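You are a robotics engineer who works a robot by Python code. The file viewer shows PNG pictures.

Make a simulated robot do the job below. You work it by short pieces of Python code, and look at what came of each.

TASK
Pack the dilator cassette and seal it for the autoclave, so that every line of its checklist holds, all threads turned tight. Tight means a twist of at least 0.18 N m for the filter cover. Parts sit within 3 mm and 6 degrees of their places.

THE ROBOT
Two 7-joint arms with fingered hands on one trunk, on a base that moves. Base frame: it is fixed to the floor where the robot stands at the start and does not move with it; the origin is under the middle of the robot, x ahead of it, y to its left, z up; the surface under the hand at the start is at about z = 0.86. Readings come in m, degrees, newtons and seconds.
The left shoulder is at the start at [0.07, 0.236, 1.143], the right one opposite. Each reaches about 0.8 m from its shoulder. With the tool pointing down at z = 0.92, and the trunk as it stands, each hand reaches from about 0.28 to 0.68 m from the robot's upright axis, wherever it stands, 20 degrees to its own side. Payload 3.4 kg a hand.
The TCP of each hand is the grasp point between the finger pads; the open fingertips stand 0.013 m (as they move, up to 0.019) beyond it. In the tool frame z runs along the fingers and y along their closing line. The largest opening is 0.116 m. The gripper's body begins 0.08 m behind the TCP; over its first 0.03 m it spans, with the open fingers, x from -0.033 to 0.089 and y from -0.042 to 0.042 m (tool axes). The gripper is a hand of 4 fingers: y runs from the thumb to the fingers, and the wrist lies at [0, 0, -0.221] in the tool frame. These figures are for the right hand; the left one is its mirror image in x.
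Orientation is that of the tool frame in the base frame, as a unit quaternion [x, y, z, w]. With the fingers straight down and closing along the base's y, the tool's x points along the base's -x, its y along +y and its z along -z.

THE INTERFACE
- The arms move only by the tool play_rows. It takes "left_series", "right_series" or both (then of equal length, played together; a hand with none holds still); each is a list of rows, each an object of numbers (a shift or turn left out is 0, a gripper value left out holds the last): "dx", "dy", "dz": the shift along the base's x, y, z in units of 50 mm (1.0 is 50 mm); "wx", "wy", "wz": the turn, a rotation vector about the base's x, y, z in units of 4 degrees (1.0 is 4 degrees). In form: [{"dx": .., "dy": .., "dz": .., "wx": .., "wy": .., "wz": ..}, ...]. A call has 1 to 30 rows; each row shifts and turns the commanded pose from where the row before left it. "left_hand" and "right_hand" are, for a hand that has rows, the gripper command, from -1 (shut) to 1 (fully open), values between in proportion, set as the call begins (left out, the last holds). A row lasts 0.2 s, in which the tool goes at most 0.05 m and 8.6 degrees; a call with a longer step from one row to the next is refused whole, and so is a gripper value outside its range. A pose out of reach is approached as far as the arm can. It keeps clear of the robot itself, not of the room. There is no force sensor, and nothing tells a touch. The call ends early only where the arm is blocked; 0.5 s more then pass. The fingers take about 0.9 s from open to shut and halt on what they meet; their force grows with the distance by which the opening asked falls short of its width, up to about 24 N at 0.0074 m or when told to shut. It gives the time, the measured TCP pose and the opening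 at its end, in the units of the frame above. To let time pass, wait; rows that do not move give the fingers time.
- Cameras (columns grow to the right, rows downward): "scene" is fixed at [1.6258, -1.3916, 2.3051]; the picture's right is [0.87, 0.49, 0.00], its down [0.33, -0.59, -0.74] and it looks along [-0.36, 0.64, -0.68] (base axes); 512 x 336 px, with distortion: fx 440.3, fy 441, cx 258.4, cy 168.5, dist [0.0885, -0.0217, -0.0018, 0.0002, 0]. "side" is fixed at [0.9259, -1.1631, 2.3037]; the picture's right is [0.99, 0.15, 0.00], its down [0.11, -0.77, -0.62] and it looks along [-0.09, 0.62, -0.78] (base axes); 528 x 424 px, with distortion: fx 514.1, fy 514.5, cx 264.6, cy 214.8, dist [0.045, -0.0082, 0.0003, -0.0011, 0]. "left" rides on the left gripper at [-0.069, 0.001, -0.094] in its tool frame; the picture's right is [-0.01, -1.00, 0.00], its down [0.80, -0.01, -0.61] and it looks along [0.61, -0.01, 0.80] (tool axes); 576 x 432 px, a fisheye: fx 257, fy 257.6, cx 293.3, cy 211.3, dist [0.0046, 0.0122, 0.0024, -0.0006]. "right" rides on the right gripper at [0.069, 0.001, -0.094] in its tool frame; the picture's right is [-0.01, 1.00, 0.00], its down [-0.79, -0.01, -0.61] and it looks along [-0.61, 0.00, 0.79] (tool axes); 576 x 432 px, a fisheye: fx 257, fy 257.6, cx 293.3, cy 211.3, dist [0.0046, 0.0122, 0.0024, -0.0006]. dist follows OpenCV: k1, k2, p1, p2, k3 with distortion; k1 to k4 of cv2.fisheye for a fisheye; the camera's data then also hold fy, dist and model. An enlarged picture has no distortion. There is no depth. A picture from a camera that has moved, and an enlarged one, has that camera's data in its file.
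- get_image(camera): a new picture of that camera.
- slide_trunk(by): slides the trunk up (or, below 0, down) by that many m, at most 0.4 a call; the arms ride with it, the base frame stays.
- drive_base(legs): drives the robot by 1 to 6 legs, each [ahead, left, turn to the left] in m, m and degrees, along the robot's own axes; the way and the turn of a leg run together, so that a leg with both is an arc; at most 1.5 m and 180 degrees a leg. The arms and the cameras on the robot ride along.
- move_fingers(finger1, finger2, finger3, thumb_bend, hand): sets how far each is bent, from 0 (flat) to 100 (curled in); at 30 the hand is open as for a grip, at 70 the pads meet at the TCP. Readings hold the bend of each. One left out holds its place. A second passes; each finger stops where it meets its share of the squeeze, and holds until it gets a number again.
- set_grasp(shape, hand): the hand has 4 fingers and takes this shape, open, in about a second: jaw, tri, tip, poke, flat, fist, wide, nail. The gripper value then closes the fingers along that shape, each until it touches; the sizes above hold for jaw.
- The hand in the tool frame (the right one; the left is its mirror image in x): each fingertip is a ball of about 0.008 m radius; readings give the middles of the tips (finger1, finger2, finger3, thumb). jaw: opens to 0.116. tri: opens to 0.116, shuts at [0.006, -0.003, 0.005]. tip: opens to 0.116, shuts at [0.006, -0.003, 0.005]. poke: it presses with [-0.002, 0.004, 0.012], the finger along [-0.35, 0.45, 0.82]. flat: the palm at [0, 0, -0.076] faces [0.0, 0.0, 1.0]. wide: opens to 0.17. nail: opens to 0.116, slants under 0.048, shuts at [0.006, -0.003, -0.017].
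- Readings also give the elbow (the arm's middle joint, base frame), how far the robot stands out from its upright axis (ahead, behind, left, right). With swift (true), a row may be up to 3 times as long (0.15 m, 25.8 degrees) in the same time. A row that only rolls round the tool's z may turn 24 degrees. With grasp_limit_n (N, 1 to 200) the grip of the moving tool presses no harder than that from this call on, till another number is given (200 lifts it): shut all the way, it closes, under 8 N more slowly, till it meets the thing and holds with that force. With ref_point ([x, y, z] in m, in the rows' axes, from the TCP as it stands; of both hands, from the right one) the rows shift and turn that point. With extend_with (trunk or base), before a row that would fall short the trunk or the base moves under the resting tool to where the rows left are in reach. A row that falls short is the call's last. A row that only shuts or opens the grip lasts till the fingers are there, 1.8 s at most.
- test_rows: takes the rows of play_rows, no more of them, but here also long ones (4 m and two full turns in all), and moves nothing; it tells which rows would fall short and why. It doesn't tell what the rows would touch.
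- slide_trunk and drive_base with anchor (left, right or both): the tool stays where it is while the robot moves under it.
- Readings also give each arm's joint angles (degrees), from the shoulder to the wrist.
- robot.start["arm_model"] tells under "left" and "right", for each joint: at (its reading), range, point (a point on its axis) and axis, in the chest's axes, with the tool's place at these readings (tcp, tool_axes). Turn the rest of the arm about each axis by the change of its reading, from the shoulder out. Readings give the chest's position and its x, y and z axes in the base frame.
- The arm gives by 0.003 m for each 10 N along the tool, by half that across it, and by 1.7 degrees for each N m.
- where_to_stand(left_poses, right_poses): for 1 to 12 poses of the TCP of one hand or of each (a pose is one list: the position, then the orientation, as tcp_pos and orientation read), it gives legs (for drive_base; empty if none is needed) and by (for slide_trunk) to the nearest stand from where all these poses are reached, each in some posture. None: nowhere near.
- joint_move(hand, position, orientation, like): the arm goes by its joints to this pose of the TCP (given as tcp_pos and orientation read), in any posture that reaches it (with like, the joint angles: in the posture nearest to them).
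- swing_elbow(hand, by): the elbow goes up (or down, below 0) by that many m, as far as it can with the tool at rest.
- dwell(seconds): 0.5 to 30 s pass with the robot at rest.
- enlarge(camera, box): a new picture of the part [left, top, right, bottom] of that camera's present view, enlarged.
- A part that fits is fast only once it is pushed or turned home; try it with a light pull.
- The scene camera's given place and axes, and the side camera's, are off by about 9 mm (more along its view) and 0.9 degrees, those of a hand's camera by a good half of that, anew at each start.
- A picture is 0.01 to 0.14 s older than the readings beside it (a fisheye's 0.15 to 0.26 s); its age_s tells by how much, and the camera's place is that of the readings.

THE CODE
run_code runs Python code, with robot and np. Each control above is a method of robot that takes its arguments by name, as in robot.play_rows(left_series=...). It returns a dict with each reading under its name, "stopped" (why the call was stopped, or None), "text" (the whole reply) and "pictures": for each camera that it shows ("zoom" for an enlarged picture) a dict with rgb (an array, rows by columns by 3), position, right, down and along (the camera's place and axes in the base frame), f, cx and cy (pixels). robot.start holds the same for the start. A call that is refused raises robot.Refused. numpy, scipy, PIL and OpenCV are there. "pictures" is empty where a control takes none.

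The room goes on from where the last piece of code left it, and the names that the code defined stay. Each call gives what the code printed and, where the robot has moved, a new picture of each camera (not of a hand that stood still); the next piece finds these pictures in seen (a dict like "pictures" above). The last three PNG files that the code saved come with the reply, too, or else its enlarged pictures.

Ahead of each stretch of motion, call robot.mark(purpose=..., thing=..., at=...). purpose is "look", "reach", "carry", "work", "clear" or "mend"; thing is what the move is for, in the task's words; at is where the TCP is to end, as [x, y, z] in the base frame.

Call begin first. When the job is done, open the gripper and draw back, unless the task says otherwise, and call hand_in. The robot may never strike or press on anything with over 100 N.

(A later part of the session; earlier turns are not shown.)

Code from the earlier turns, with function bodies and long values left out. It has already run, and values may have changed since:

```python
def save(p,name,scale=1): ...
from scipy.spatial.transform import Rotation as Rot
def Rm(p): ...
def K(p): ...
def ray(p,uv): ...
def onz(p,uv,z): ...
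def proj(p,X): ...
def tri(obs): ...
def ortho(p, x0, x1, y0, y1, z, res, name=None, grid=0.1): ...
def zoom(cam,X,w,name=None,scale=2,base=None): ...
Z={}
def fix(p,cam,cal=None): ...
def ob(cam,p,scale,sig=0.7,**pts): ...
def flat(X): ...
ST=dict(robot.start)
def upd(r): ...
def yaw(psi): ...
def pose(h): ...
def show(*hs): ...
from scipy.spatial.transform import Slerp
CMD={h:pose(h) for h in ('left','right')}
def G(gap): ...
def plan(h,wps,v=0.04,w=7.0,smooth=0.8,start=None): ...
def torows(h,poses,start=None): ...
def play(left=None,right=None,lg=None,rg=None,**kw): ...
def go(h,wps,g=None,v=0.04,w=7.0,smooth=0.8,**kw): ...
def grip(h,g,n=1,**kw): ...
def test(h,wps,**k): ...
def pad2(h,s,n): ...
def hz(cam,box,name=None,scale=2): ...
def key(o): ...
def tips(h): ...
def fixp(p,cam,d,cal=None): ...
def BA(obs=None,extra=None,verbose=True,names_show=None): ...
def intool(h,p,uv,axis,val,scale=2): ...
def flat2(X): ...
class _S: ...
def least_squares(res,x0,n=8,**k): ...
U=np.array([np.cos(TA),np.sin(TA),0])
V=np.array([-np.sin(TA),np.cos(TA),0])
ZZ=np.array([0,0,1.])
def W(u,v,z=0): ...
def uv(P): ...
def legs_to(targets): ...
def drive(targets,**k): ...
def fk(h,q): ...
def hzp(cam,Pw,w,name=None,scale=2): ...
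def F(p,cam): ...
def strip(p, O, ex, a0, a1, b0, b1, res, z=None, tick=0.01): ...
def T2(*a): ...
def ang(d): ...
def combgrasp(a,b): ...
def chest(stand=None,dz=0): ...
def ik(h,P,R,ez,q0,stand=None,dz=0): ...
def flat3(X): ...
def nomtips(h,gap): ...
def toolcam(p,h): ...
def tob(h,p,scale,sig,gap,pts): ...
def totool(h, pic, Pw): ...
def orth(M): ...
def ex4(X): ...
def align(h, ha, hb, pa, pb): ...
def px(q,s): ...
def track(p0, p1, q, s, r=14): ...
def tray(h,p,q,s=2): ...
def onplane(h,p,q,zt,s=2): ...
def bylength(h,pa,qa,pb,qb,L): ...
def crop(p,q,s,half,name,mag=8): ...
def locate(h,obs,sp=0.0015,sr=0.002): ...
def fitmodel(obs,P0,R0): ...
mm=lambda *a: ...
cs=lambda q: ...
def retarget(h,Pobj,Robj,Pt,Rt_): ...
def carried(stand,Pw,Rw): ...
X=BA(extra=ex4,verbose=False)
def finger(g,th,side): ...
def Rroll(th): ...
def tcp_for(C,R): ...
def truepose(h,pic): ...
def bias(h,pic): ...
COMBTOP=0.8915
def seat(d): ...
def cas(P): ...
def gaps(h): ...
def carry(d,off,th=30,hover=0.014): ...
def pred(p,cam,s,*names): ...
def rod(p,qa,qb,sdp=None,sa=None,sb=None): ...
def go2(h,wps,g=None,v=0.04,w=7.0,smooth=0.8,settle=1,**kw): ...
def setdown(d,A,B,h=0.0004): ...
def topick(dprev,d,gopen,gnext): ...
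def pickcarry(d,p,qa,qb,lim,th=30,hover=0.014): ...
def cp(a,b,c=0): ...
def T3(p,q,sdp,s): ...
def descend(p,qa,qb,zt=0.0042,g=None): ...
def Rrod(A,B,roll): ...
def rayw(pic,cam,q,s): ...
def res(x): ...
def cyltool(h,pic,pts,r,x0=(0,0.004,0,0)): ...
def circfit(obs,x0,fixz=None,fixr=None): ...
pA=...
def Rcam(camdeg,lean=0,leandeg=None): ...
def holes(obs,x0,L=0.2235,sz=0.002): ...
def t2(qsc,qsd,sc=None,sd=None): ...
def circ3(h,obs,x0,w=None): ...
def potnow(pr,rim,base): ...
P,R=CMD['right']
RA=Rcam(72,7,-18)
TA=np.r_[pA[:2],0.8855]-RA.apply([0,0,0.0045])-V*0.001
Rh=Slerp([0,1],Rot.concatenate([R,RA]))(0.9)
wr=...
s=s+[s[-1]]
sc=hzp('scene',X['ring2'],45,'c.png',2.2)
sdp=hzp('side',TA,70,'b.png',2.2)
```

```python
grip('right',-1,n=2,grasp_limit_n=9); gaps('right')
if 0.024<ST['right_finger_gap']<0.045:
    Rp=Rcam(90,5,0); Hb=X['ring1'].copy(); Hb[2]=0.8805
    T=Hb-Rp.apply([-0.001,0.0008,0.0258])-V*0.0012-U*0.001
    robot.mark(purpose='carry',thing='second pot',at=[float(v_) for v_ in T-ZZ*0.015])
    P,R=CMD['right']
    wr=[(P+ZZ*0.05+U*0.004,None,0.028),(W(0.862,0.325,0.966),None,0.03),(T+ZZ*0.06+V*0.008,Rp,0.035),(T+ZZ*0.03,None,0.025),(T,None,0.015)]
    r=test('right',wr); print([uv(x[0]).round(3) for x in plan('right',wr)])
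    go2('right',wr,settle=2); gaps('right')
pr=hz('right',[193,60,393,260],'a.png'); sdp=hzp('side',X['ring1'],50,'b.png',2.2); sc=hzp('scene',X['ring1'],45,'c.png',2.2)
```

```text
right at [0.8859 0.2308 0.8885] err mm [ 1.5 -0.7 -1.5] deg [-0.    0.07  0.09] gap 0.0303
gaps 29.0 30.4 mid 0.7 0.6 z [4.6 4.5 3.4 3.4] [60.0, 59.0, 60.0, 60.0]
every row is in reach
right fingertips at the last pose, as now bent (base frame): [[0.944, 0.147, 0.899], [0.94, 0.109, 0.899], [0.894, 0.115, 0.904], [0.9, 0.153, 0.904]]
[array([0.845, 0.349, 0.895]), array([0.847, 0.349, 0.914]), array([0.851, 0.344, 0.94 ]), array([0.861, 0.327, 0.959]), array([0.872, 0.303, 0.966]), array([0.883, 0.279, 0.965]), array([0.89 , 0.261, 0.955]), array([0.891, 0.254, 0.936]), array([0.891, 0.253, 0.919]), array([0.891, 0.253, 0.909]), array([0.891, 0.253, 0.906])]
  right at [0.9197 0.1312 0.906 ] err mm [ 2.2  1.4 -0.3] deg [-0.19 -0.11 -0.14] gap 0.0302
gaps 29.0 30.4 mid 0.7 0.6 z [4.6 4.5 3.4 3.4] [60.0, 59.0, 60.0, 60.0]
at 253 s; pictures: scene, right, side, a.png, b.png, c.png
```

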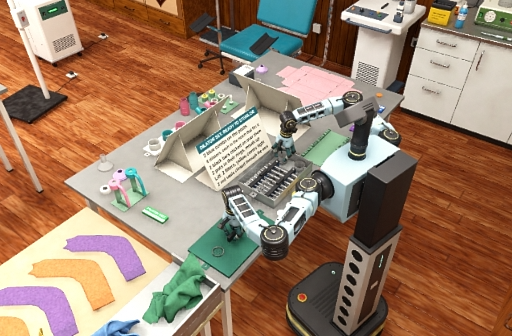

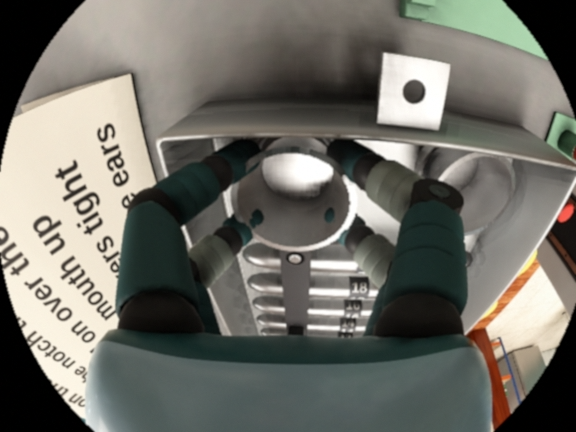

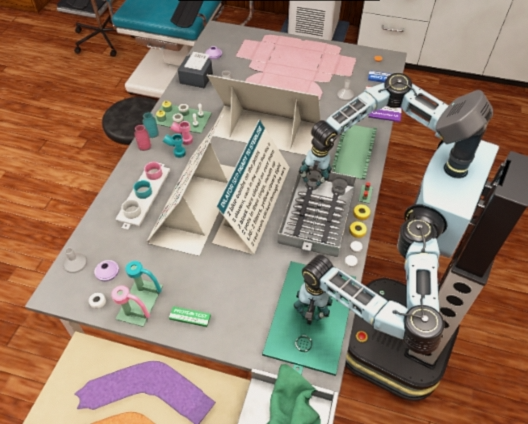

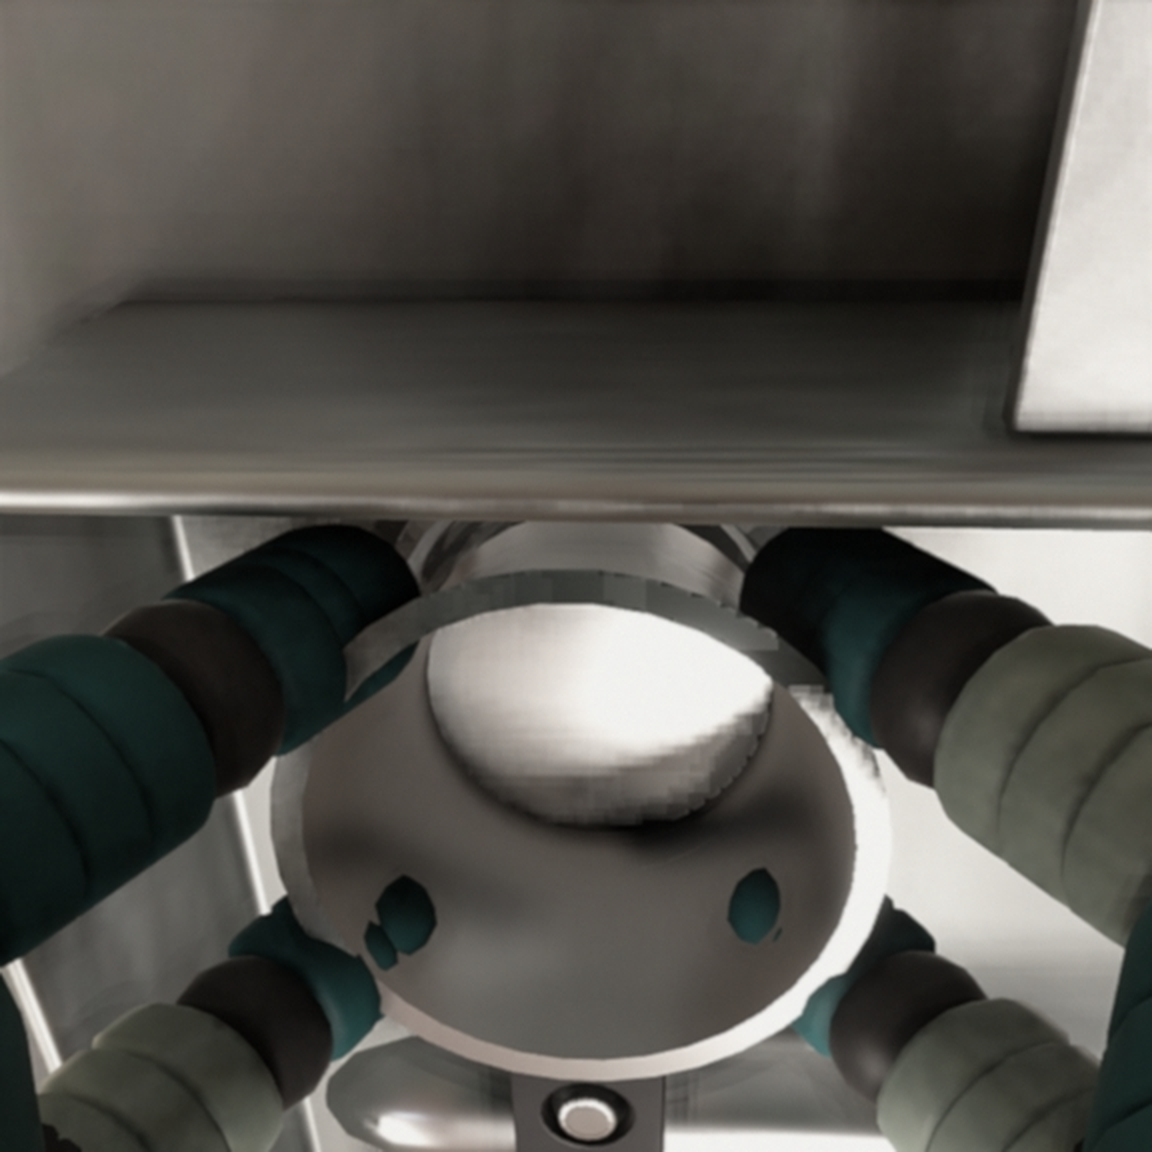

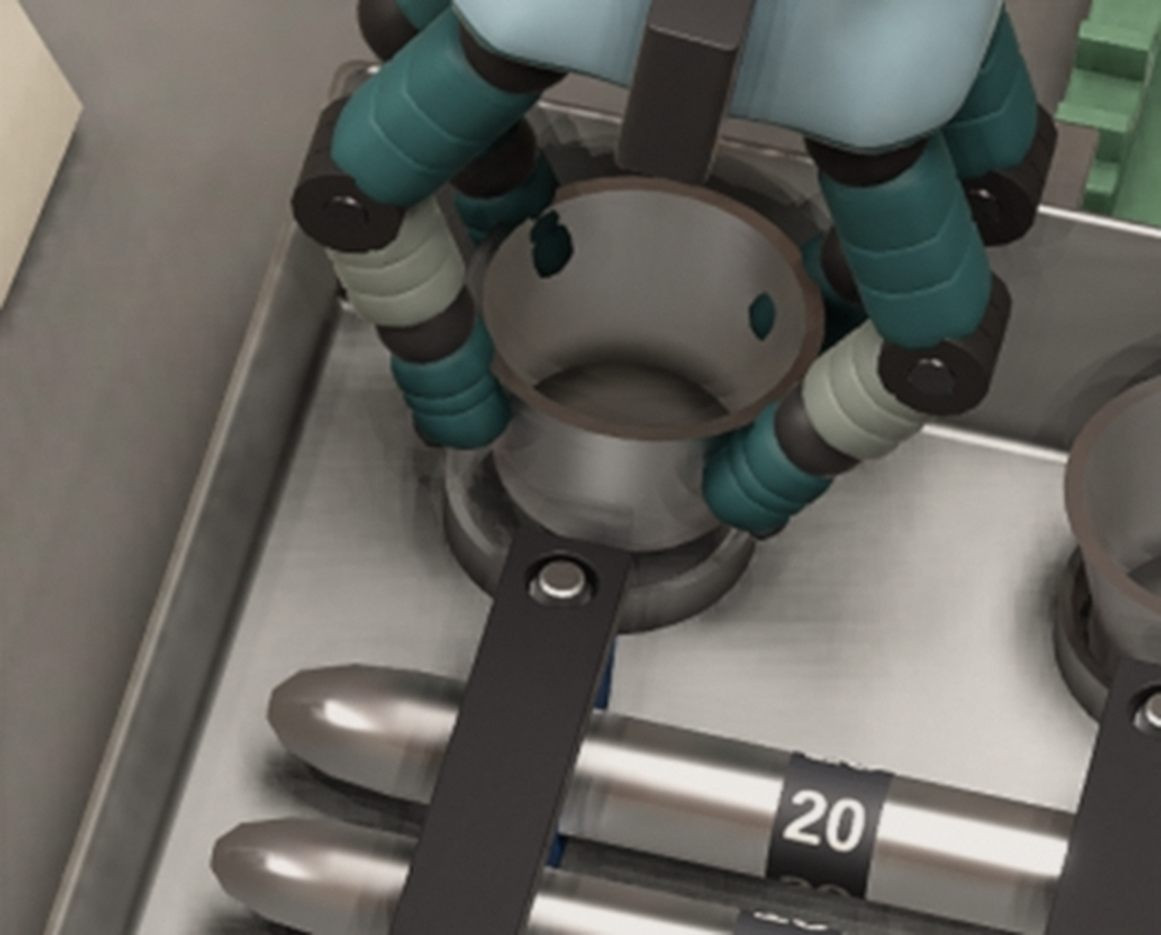

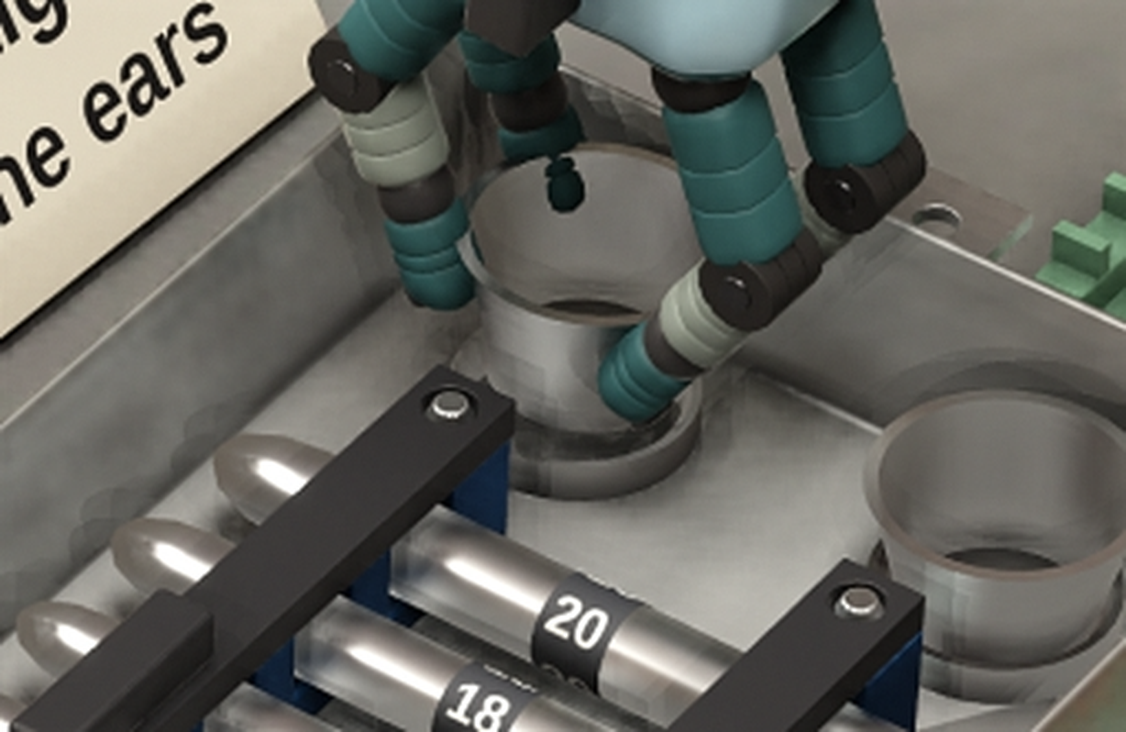

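```python
locate('right',[(pr,(587,1121),2,X['p1b'])]); bias('right',pr)
rim=[(345,648),(420,598),(500,574),(580,570),(660,583),(740,611),(830,695),(878,770),(893,840),(885,900),(795,1022),(700,1066),(600,1080),(500,1071),(420,1042),(290,898),(270,820),(278,755)]
Cb,N=potnow(pr,rim,[(455,570),(490,538),(700,537),(740,570)])
print('by fixed cameras'); circfit([(sdp,'side',2.2,[(560,190),(630,176),(710,190),(780,235),(823,320),(800,390),(740,428),(660,440),(570,425),(500,378)]),(sc,'scene',2.2,[(457,235),(480,182),(600,143),(670,157),(475,283),(530,315),(600,325),(640,322)])],np.r_[X['ring1'][:2],0.914,0.0285]); print(uv(X['ring1']))
```

```text
located [ 0.    0.01 -0.01] [-0.6  0.2 -0.1] res px [-0. -0.]
true-cmd (u,v,z) mm [0.9 1.9 0. ] rot [-0.26 -0.04 -0.19]
centre in tool [-1.5 -0.  -7.2] tilt [-1.1  4.2] rms 0.23
base [0.8924 0.2527 0.8795] rim [0.8929 0.2535 0.9135] axis tilt (u,v) deg [0.8 1.4]
by fixed cameras
centre [0.8944 0.2536 0.915 ] dia 56.2 rms 0.29
[0.8909 0.2533 0.8745]
at 253 s; pictures: none, as the robot has not moved
```

```python
P,R=CMD['right']; T=P-U*0.0021+V*0.0003-ZZ*0.0152
robot.mark(purpose='carry',thing='second pot',at=[float(v_) for v_ in T])
go2('right',[(T+ZZ*0.012,None,0.004),(T,None,0.006)],smooth=0.4,settle=1); gaps('right')
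sdp=hzp('side',X['ring1'],50,'b.png',2.2); sc=hzp('scene',X['ring1'],45,'c.png',2.2)
```

```text
right at [0.9179 0.1318 0.8907] err mm [ 2.5  1.4 -0.4] deg [-0.2  -0.11 -0.23] gap 0.0302
gaps 28.3 30.4 mid 1.0 0.6 z [4.6 4.5 3.4 4.1] [60.0, 59.0, 60.0, 60.0]
at 254 s; pictures: scene, right, side, b.png, c.png
```

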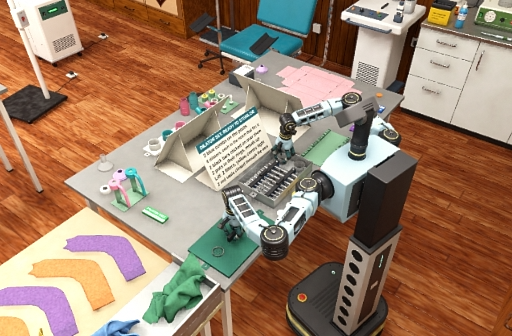

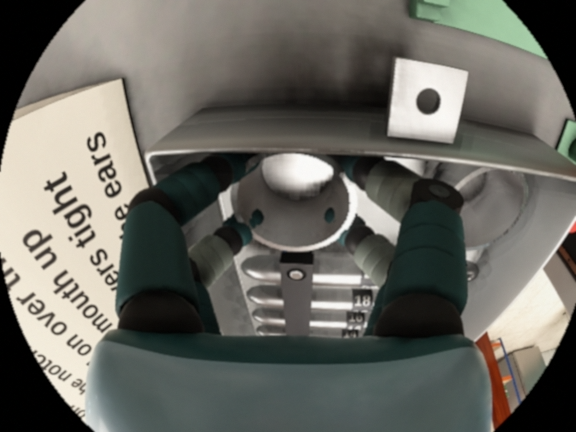

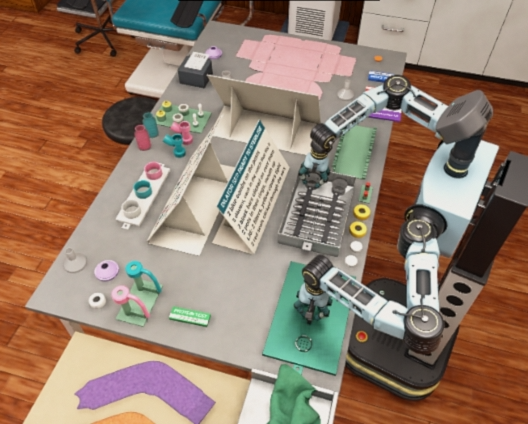

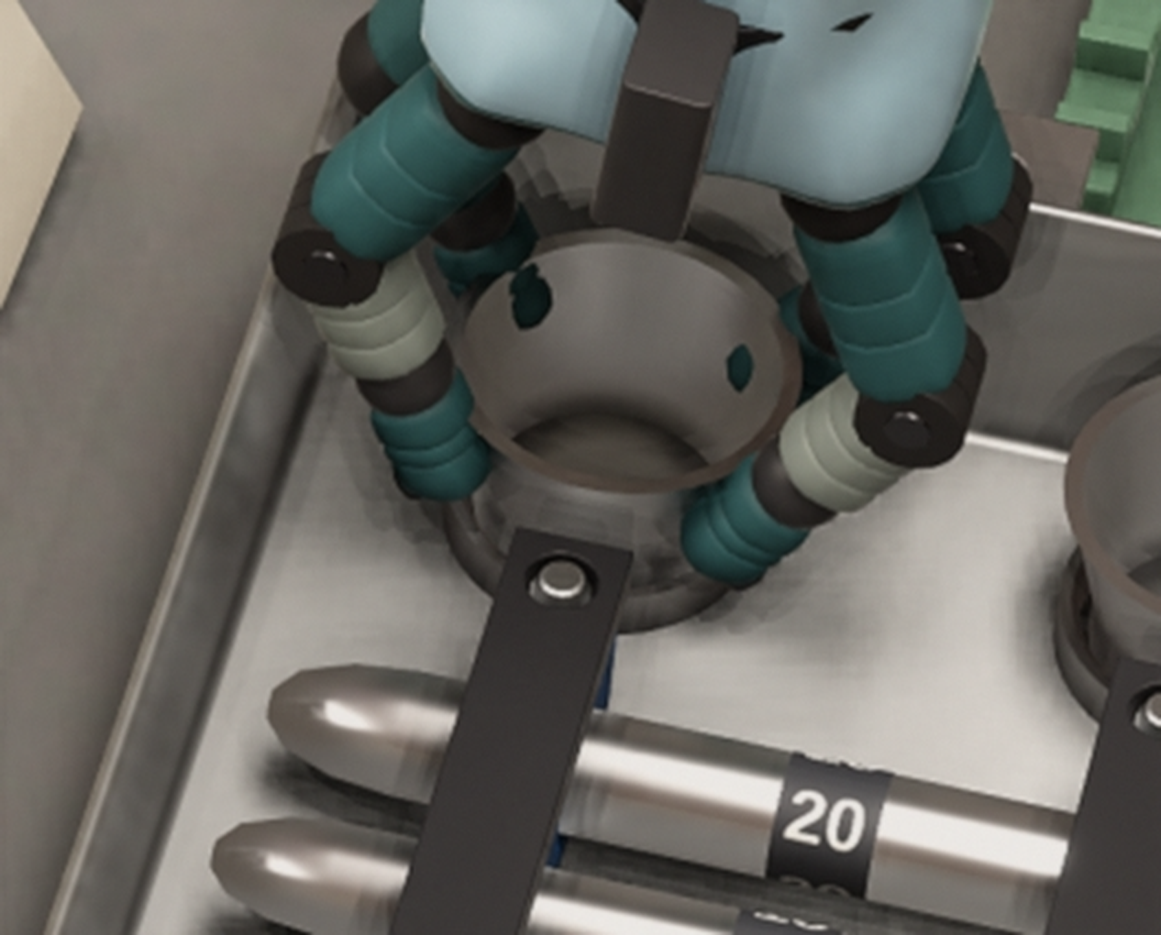

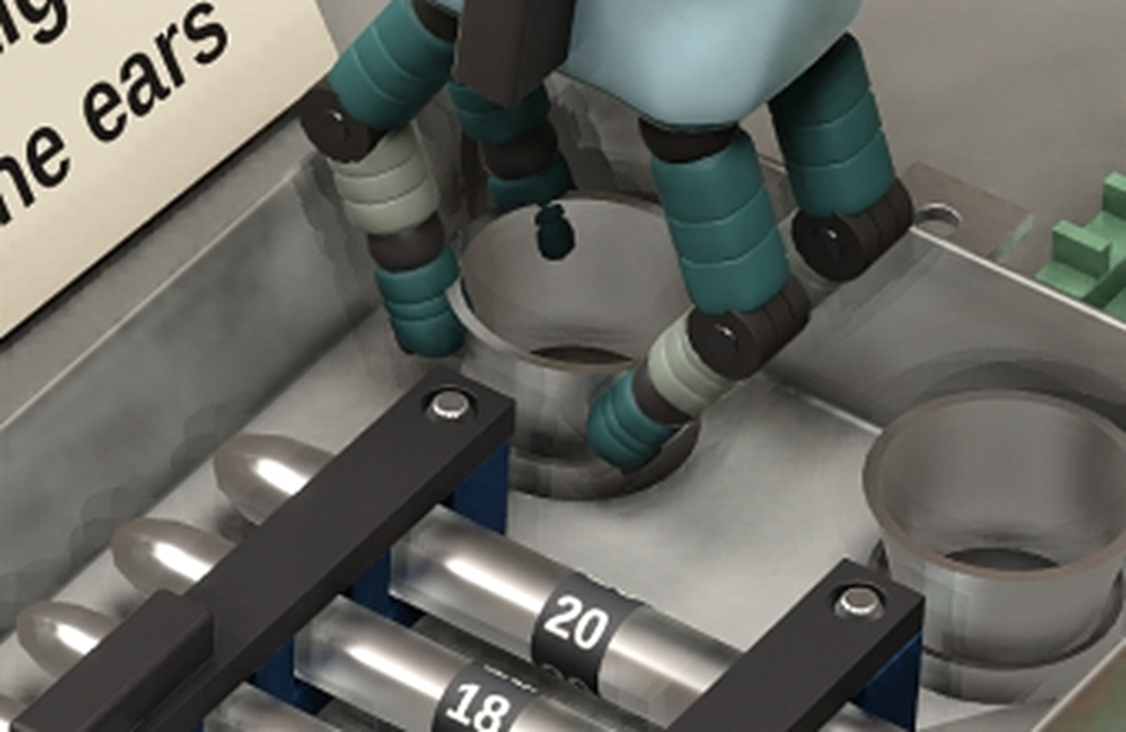

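```python
P,R=CMD['right']; Pl,Rl=CMD['left']; robot.mark(purpose='reach',thing='lid',at=[float(v_) for v_ in Pl])
Pl=Pl+U*0.0014
play(left=[(Pl,Rl)]*3,right=[CMD['right']]*3,lg=-1,rg=G(0.048)); gaps('left'); gaps('right')
pw=hz('left',[0,100,130,300],'a.png'); pb=hz('left',[253,262,333,342],'b.png')
q0=np.array(ST['right_joint angles']); print(q0,ST['right_elbow'])
for nm,Pq,cam in [('w1',W(1.092,-0.042,0.876),180),('w2',W(1.098,0.021,0.876),180),('y1',W(1.091,0.0935,0.877),180),('y2',W(1.091,0.173,0.877),180),('pA',W(0.941,0.023,0.94),180),('pB',W(0.941,0.233,0.94),180),('s2',W(1.09,0.29,0.895),180),('eB',W(0.94,0.306,0.93),180)]:
    qq=q0.copy(); qq[6]-=90; print(nm,ik('right',Pq,Rcam(cam),0.0,qq))
```

```text
left at [ 0.9635 -0.4003  0.8928] err mm [-1.1  1.4 -0.8] deg [-0.09 -0.08 -0.02] gap 0.0122
  right at [0.9178 0.1318 0.8905] err mm [ 2.4  1.4 -0.6] deg [-0.28 -0.19 -0.23] gap 0.0487
gaps 7.3 8.5 mid 0.1 -0.5 z [3.7 4.  3.5 2.9] [67.0, 67.0, 67.0, 66.0]
gaps 47.5 47.9 mid 0.1 0.3 z [5.6 5.  5.3 3.9] [54.0, 53.0, 53.0, 53.0]
[  96.8   21.  -103.7   88.5  -87.2   75.9   54.5] [1.1678, 0.3226, 1.1668]
w1 (array([  76.6,  -23. ,  -90.7,   84.2, -102.9,   91.7,    4.2]), 4.41, array([1.098, 0.272, 1.087]))
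w2 (array([ 90.7, -12.7, -98.2,  98.5, -90.6,  81.5,   8.6]), 0.0, array([1.082, 0.322, 1.142]))
y1 (array([ 90.7,   2.6, -98.4, 111.9, -92.5,  81.9,   6.8]), 0.0, array([1.084, 0.395, 1.142]))
y2 (array([ 90.8,  19.9, -99.3, 124.3, -94.5,  82.1,   2. ]), 0.0, array([1.109, 0.474, 1.143]))
pA (array([ 89.3, -19.4, -85.3,  60.1, -93. ,  93.9, -23.3]), 0.0, array([1.087, 0.29 , 1.142]))
pB (array([ 89.4,  22.1, -86.2,  95.5, -90.2,  93.6, -29.3]), 0.0, array([1.114, 0.483, 1.143]))
s2 (array([ 90.8,  47.9, -96.6, 135.4, -93.9,  85.4, -15. ]), 0.0, array([1.196, 0.575, 1.143]))
eB (array([ 89.6,  34. , -88.1,  99.4, -90. ,  91.6, -37.3]), 0.0, array([1.147, 0.53 , 1.143]))
at 255 s; pictures: scene, right, left, side, a.png, b.png
```

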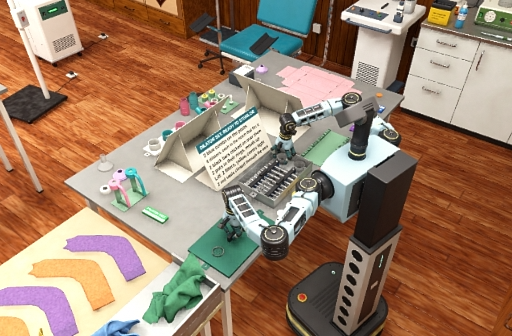

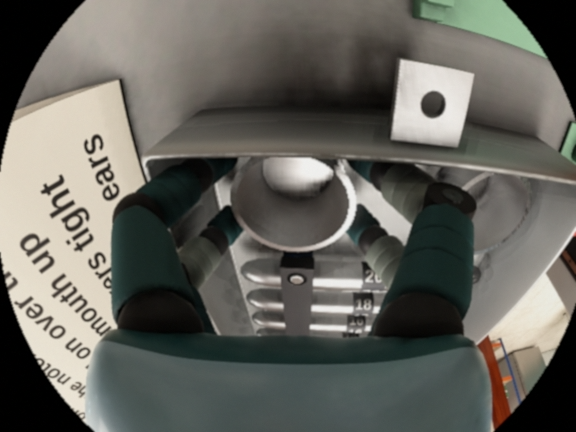

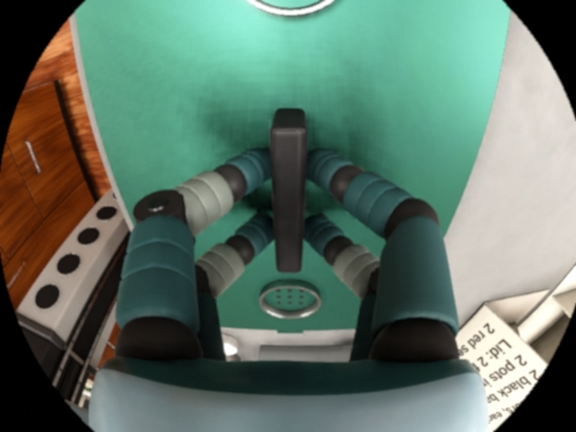

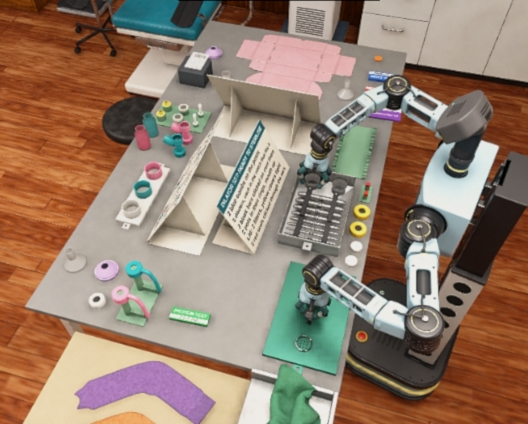

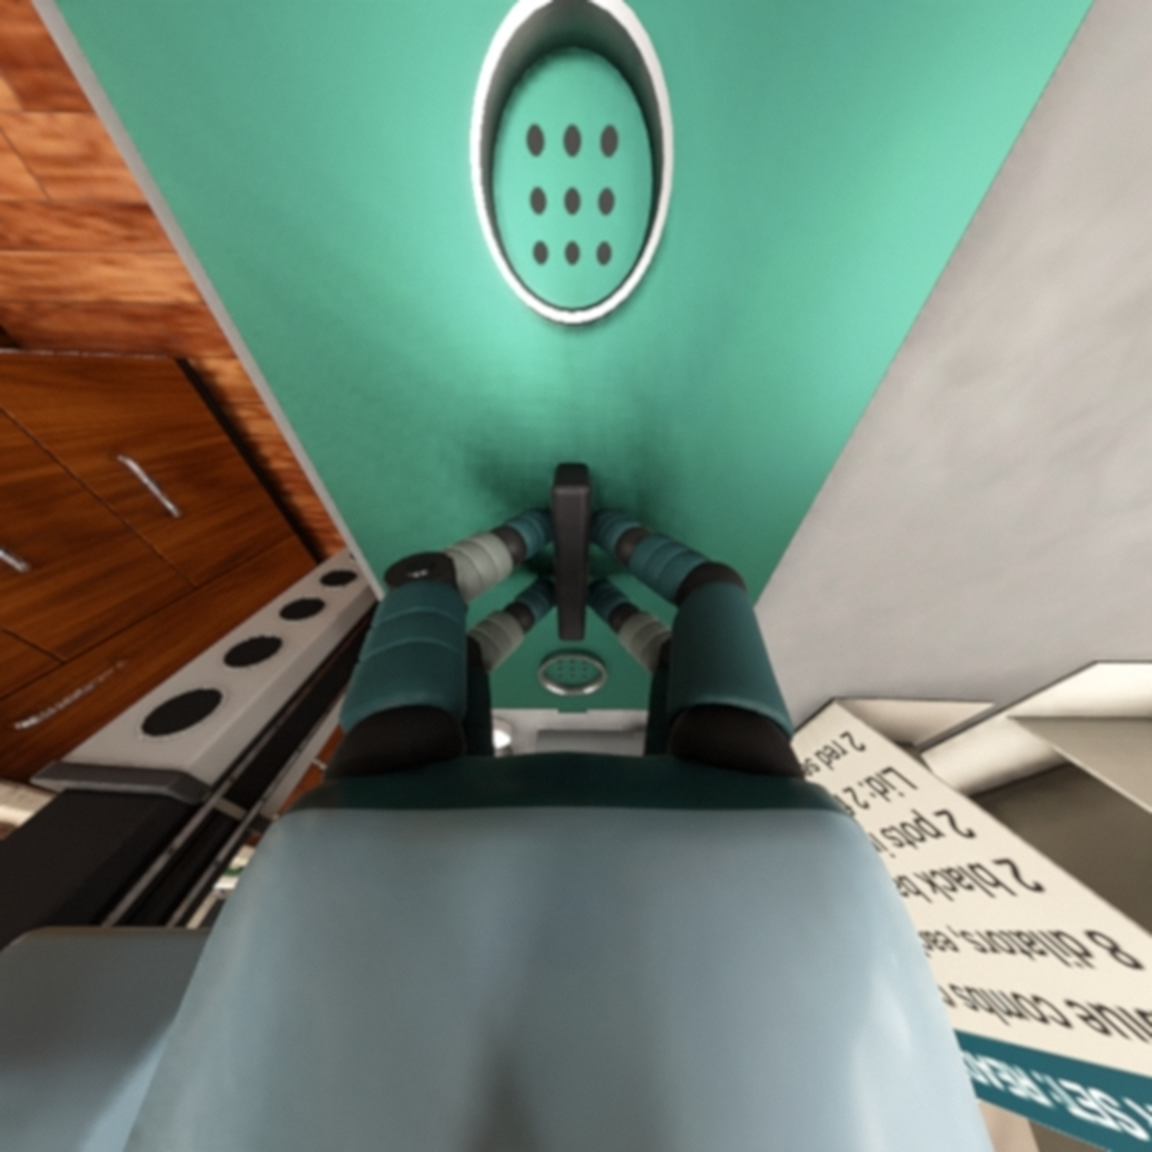

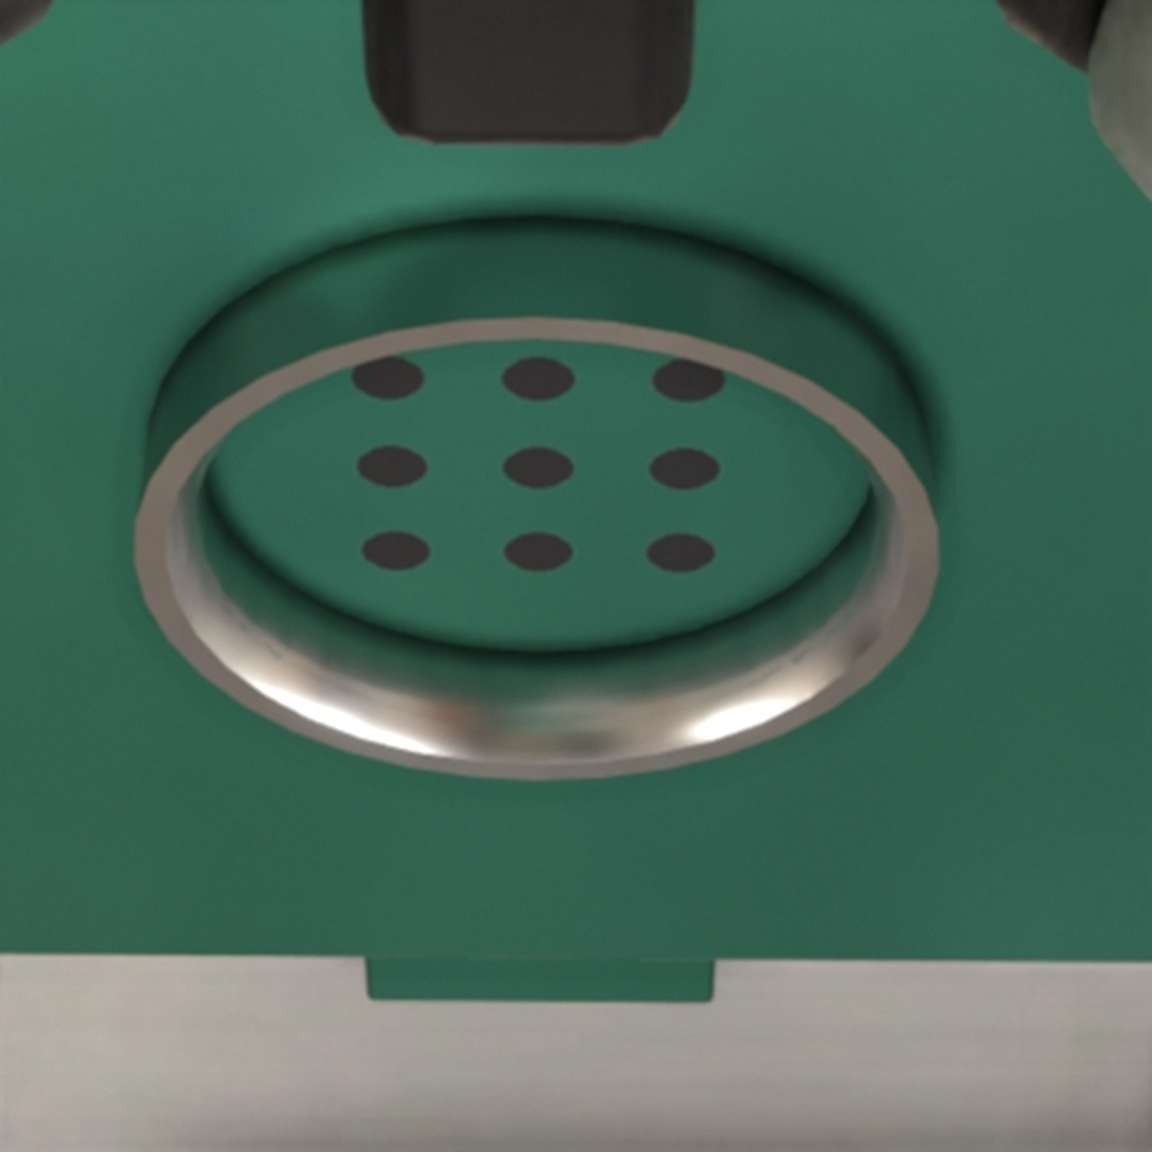

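```python
print('cloth tip'); t2((80,570),(365,869))
a,b=bylength('left',pw,(572,201),pb,(538,467),0.210); m=(a+b)/2; print('lid in left tool',a,b)
print('ring on the lid'); circ3('left',[(pb,[(134,540),(170,450),(280,368),(420,326),(540,317),(680,333),(820,390),(910,470),(940,555),(900,650),(790,732),(660,772),(540,780),(400,764),(260,713),(165,630)],0.0225,0,1)],[0.105,0,0.012,0,0],w=100)
Pl,Rl=CMD['left']
Rp=Rot.from_euler('z',ang(X['earB']-X['earA'])-ang(Rl.apply(b-a)),degrees=True)*Rl
CL=(X['earA']+X['earB'])/2; CL[2]=0.920
Tl=CL+ZZ*0.016-Rp.apply(m)-V*0.0012; print(uv(Tl),np.degrees((Rp*Rl.inv()).as_rotvec()))
wl=[(Pl+ZZ*0.035+V*0.004,None,0.02),(W(0.995,-0.245,0.975),None,0.03),(W(0.955,-0.10,0.99),Rp),(Tl+ZZ*0.033-V*0.01,None),(Tl,None,0.015)]
r=test('left',wl)
P,R=CMD['right']
wr=[(P+ZZ*0.032,None,0.016),(W(0.905,0.27,0.96),None,0.03),(W(1.09,0.33,1.0),Rcam(170))]
r=test('right',wr)
sl=plan('left',wl); sr=plan('right',wr); print(len(sl),len(sr))
for i in range(max(len(sl),len(sr))): print(i,uv(sl[min(i,len(sl)-1)][0]).round(3),uv(sr[min(i,len(sr)-1)][0]).round(3))
```

```text
cloth tip
[ 0.9722 -0.4776  0.9528] [-0.5  0.5  0.3 -0.6]
lid in left tool [-0.1064  0.0006  0.0189] [0.1036 0.0002 0.0189]
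ring on the lid
centre in tool [90.7  0.1  4.1] tilt [ 0.1 -0.1] rms 0.15
[0.9404 0.1283 0.9549] [ 0.      0.     -0.0791]
every row is in reach
left fingertips at the last pose, as now bent (base frame): [[0.958, -0.022, 0.951], [0.963, 0.016, 0.951], [0.939, 0.019, 0.951], [0.934, -0.018, 0.951]]
every row is in reach
right fingertips at the last pose, as now bent (base frame): [[1.118, 0.217, 0.995], [1.154, 0.205, 0.995], [1.135, 0.144, 0.995], [1.099, 0.156, 0.996]]
17 17
0 [ 1.01  -0.267  0.897] [0.889 0.253 0.894]
1 [ 1.01  -0.265  0.911] [0.889 0.253 0.905]
2 [ 1.007 -0.26   0.933] [0.891 0.256 0.922]
3 [ 1.    -0.25   0.958] [0.899 0.263 0.944]
4 [ 0.99  -0.226  0.975] [0.913 0.272 0.96 ]
5 [ 0.98  -0.189  0.981] [0.929 0.278 0.965]
6 [ 0.969 -0.15   0.985] [0.945 0.283 0.969]
7 [ 0.959 -0.11   0.988] [0.961 0.288 0.972]
8 [ 0.953 -0.07   0.99 ] [0.978 0.294 0.976]
9 [ 0.95  -0.029  0.989] [0.994 0.299 0.979]
10 [0.947 0.012 0.989] [1.011 0.304 0.983]
11 [0.945 0.053 0.989] [1.027 0.31  0.986]
12 [0.942 0.092 0.987] [1.044 0.315 0.99 ]
13 [0.941 0.117 0.981] [1.06  0.32  0.994]
14 [0.94  0.125 0.967] [1.076 0.326 0.997]
15 [0.94  0.128 0.957] [1.087 0.329 0.999]
16 [0.94  0.128 0.955] [1.09 0.33 1.  ]
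at 255 s; pictures: scene, side
```

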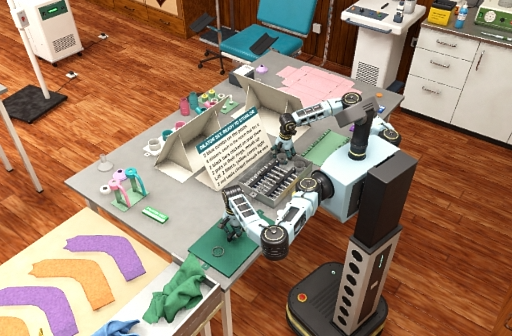

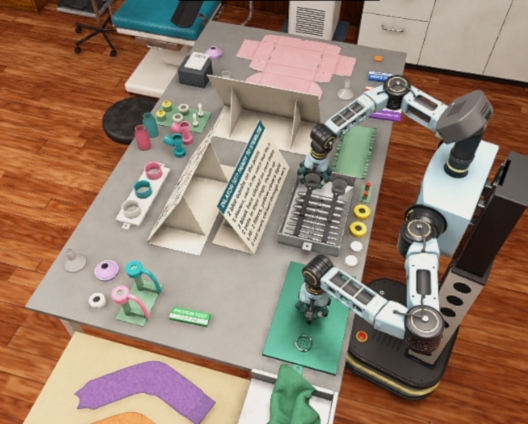

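```python
robot.mark(purpose='clear',thing='second pot',at=[float(v_) for v_ in sr[-1][0]])
play(right=sr+[sr[-1]],left=[CMD['left']]*11+sl[:7])
chk=hzp('scene',W(0.94,0.2,0.89),75,'a.png',2.2); chk2=hzp('side',W(0.94,0.17,0.89),88,'b.png',2.2)
```

```text
left at [ 0.9406 -0.2795  0.9852] err mm [1.2 0.2 0.3] deg [-0.25 -0.06  0.03] gap 0.0121
  right at [1.1254 0.1787 1.0018] err mm [ 0.7 -0.3  1.8] deg [-0.02 -0.11 -0.15] gap 0.0487
at 259 s; pictures: scene, right, left, side, a.png, b.png
```

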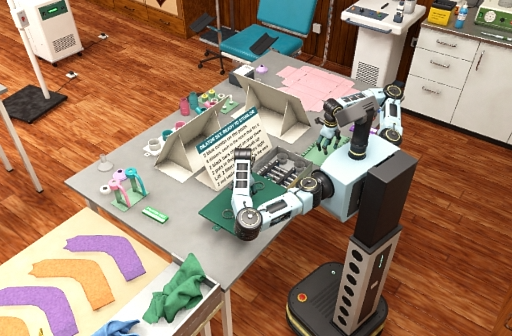

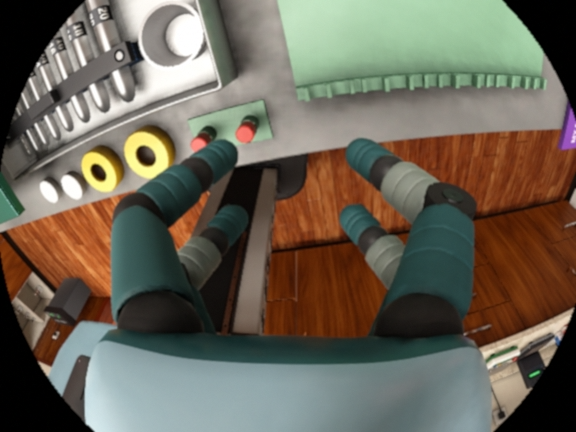

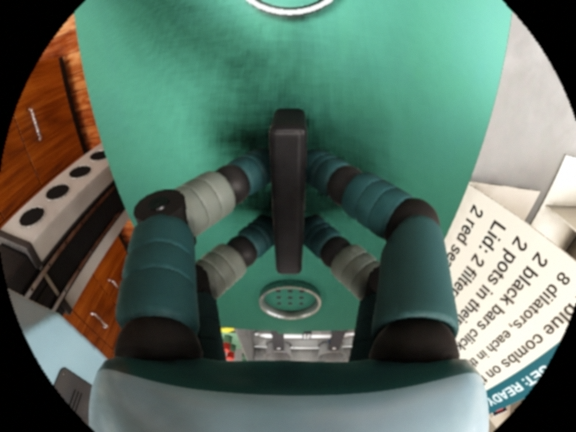

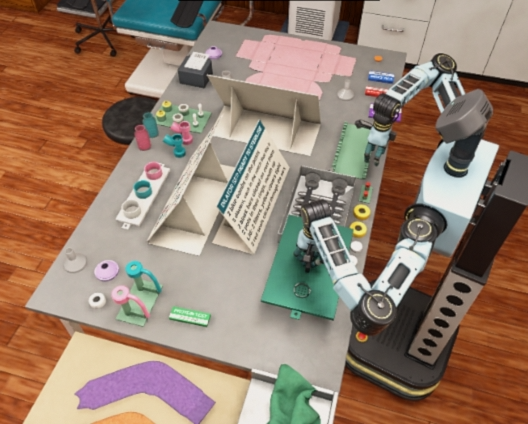

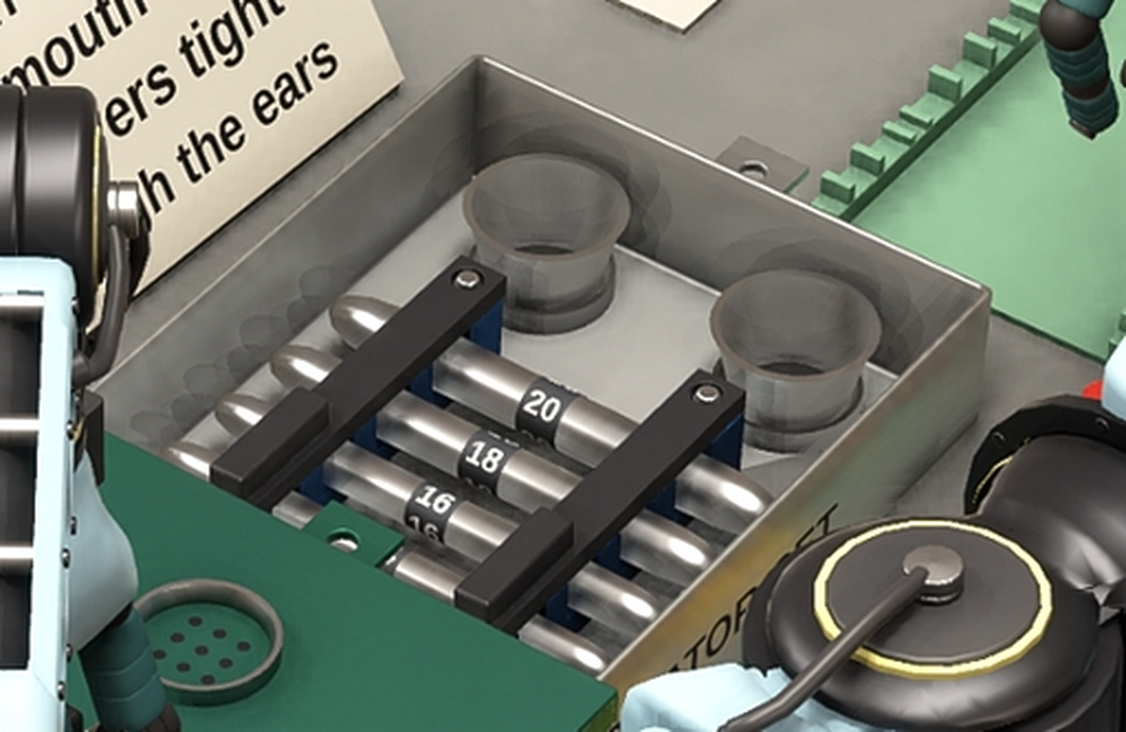

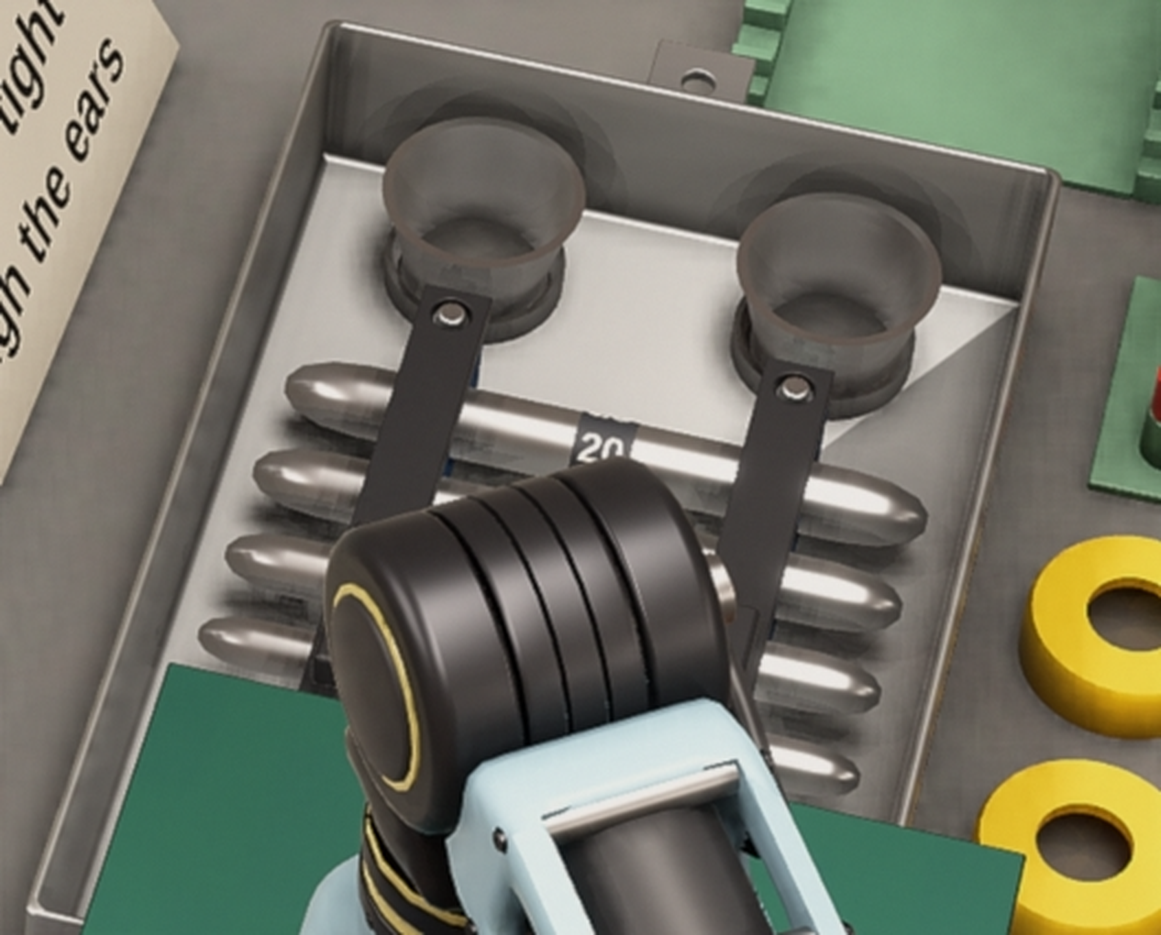

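```python
circfit([(chk2,'side',2.2,[(383,187),(410,138),(480,117),(550,138),(585,197),(560,245),(485,266),(415,245)]),(chk,'scene',2.2,[(462,205),(485,168),(545,153),(605,170),(631,208),(605,245),(545,258),(485,242)])],np.r_[X['ring1'][:2],0.9,0.0285]); print(uv(X['ring1']))
for k,q,q2 in [('p1b',(451,314),(467,278)),('p2b',(796,388),(707,393)),('earB',(699,79),(753,169))]: print(k,uv(t2(q2,q,chk,chk2)-X[k])*1000)
for d,qa,qb in [(20,(286,386),(927,520)),(18,(253,472),(902,603)),(16,(225,557),(881,692)),(14,(199,633),(859,776))]:
    z=COMBTOP+0.002-d/2000; A_,B_=[cas(onz(F(chk2,'side'),px(k,2.2),z)) for k in(qa,qb)]; print(d,((A_+B_)/2).round(1),(B_-A_).round(1))
Z['row_r']=hz('right',[30,100,280,220],'a.png')
```

```text
centre [0.8911 0.2541 0.9012] dia 56.4 rms 0.24
[0.8909 0.2533 0.8745]
[0.8928 0.2054 0.903 ] [-0.1  0.1  0.  -0.1]
p1b [ 0.3343 -0.629   0.3239]
[0.989  0.2054 0.9034] [-0.   0.1  0.  -0.1]
p2b [ 0.5383 -0.6984  0.6914]
[0.9405 0.3063 0.9078] [ 0.2 -0.2 -0.1  0.2]
earB [0.1888 0.2344 0.7489]
20 [ 1.4 90.9 -8. ] [178.7   2.1   0. ]
18 [ 0.2 58.6 -7. ] [178.7   4.2   0. ]
16 [ 0.4 26.4 -6. ] [178.8   3.8   0. ]
14 [ 0.2 -2.7 -5. ] [178.7   1.9   0. ]
at 259 s; pictures: a.png
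```

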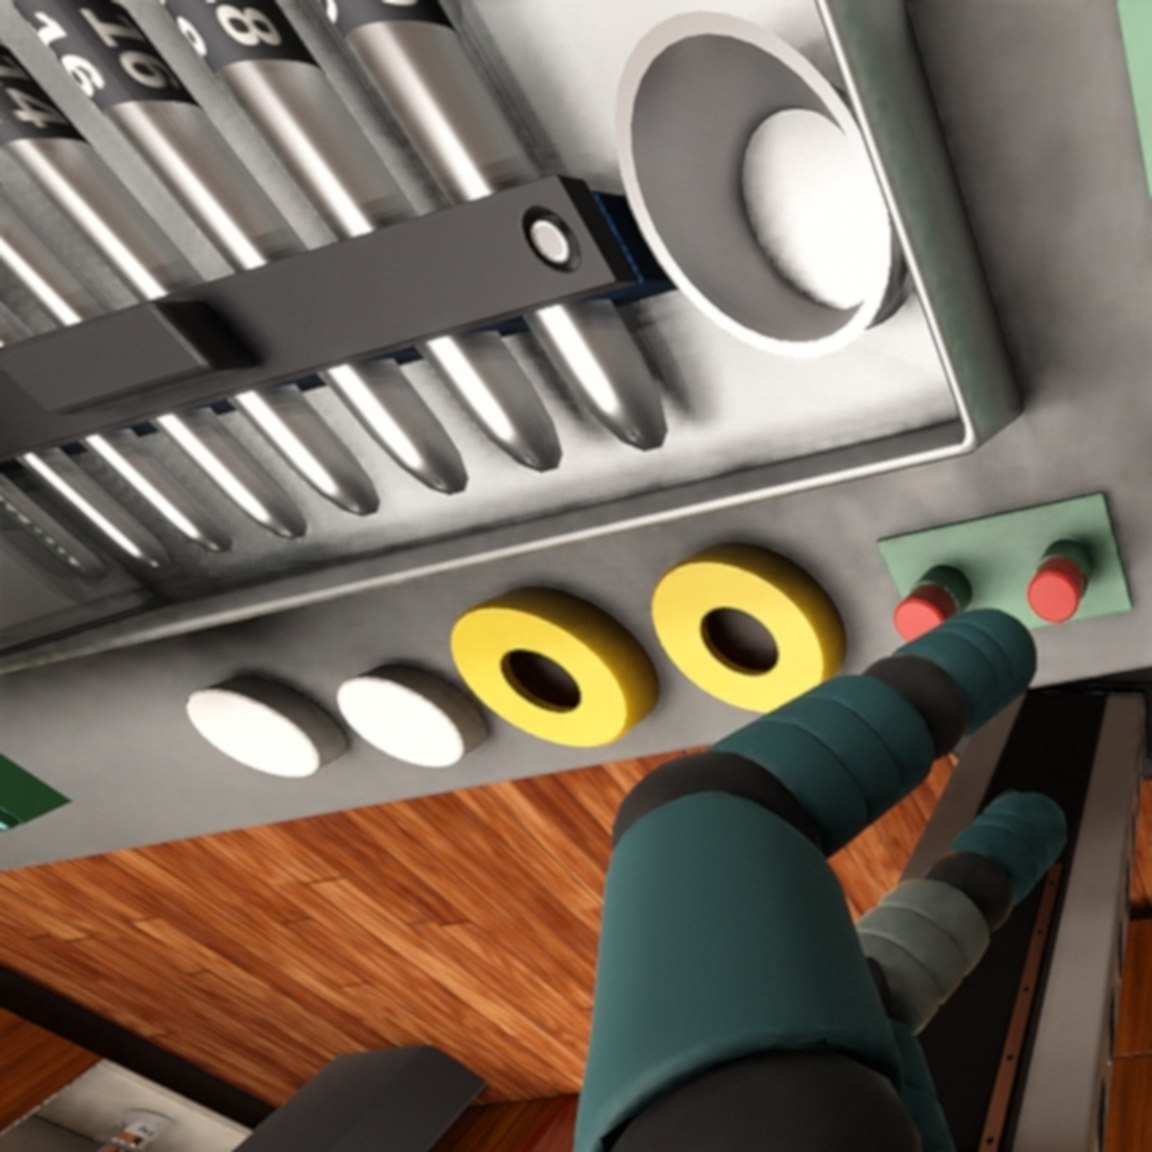

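```python
a1=hzp('scene',W(0.94,0.254,0.89),42,'a.png',2.2); a2=hzp('side',W(0.94,0.254,0.89),48,'b.png',2.2)
import cv2
def overlay(pic,cam,circles,name,scale=2.2):
    im=cv2.resize(np.ascontiguousarray(pic['rgb']),None,fx=scale,fy=scale,interpolation=cv2.INTER_CUBIC); f=F(pic,cam)
    for c,r in circles:
        for t in np.arange(0,360,10):
            q=(proj(f,np.array(c)+r*np.array([np.cos(np.radians(t)),np.sin(np.radians(t)),0]))[0]+0.5)*scale-0.5; cv2.circle(im,(int(round(q[0])),int(round(q[1]))),1,(255,0,0),-1)
    from PIL import Image; Image.fromarray(im).save(name)
cs=[(np.r_[X['ring1'][:2],0.899],0.0283),(np.r_[X['ring2'][:2],0.899],0.0283)]
overlay(a1,'scene',cs,'a.png'); overlay(a2,'side',cs,'b.png')
```

```text
at 259 s; pictures: a.png, b.png
```

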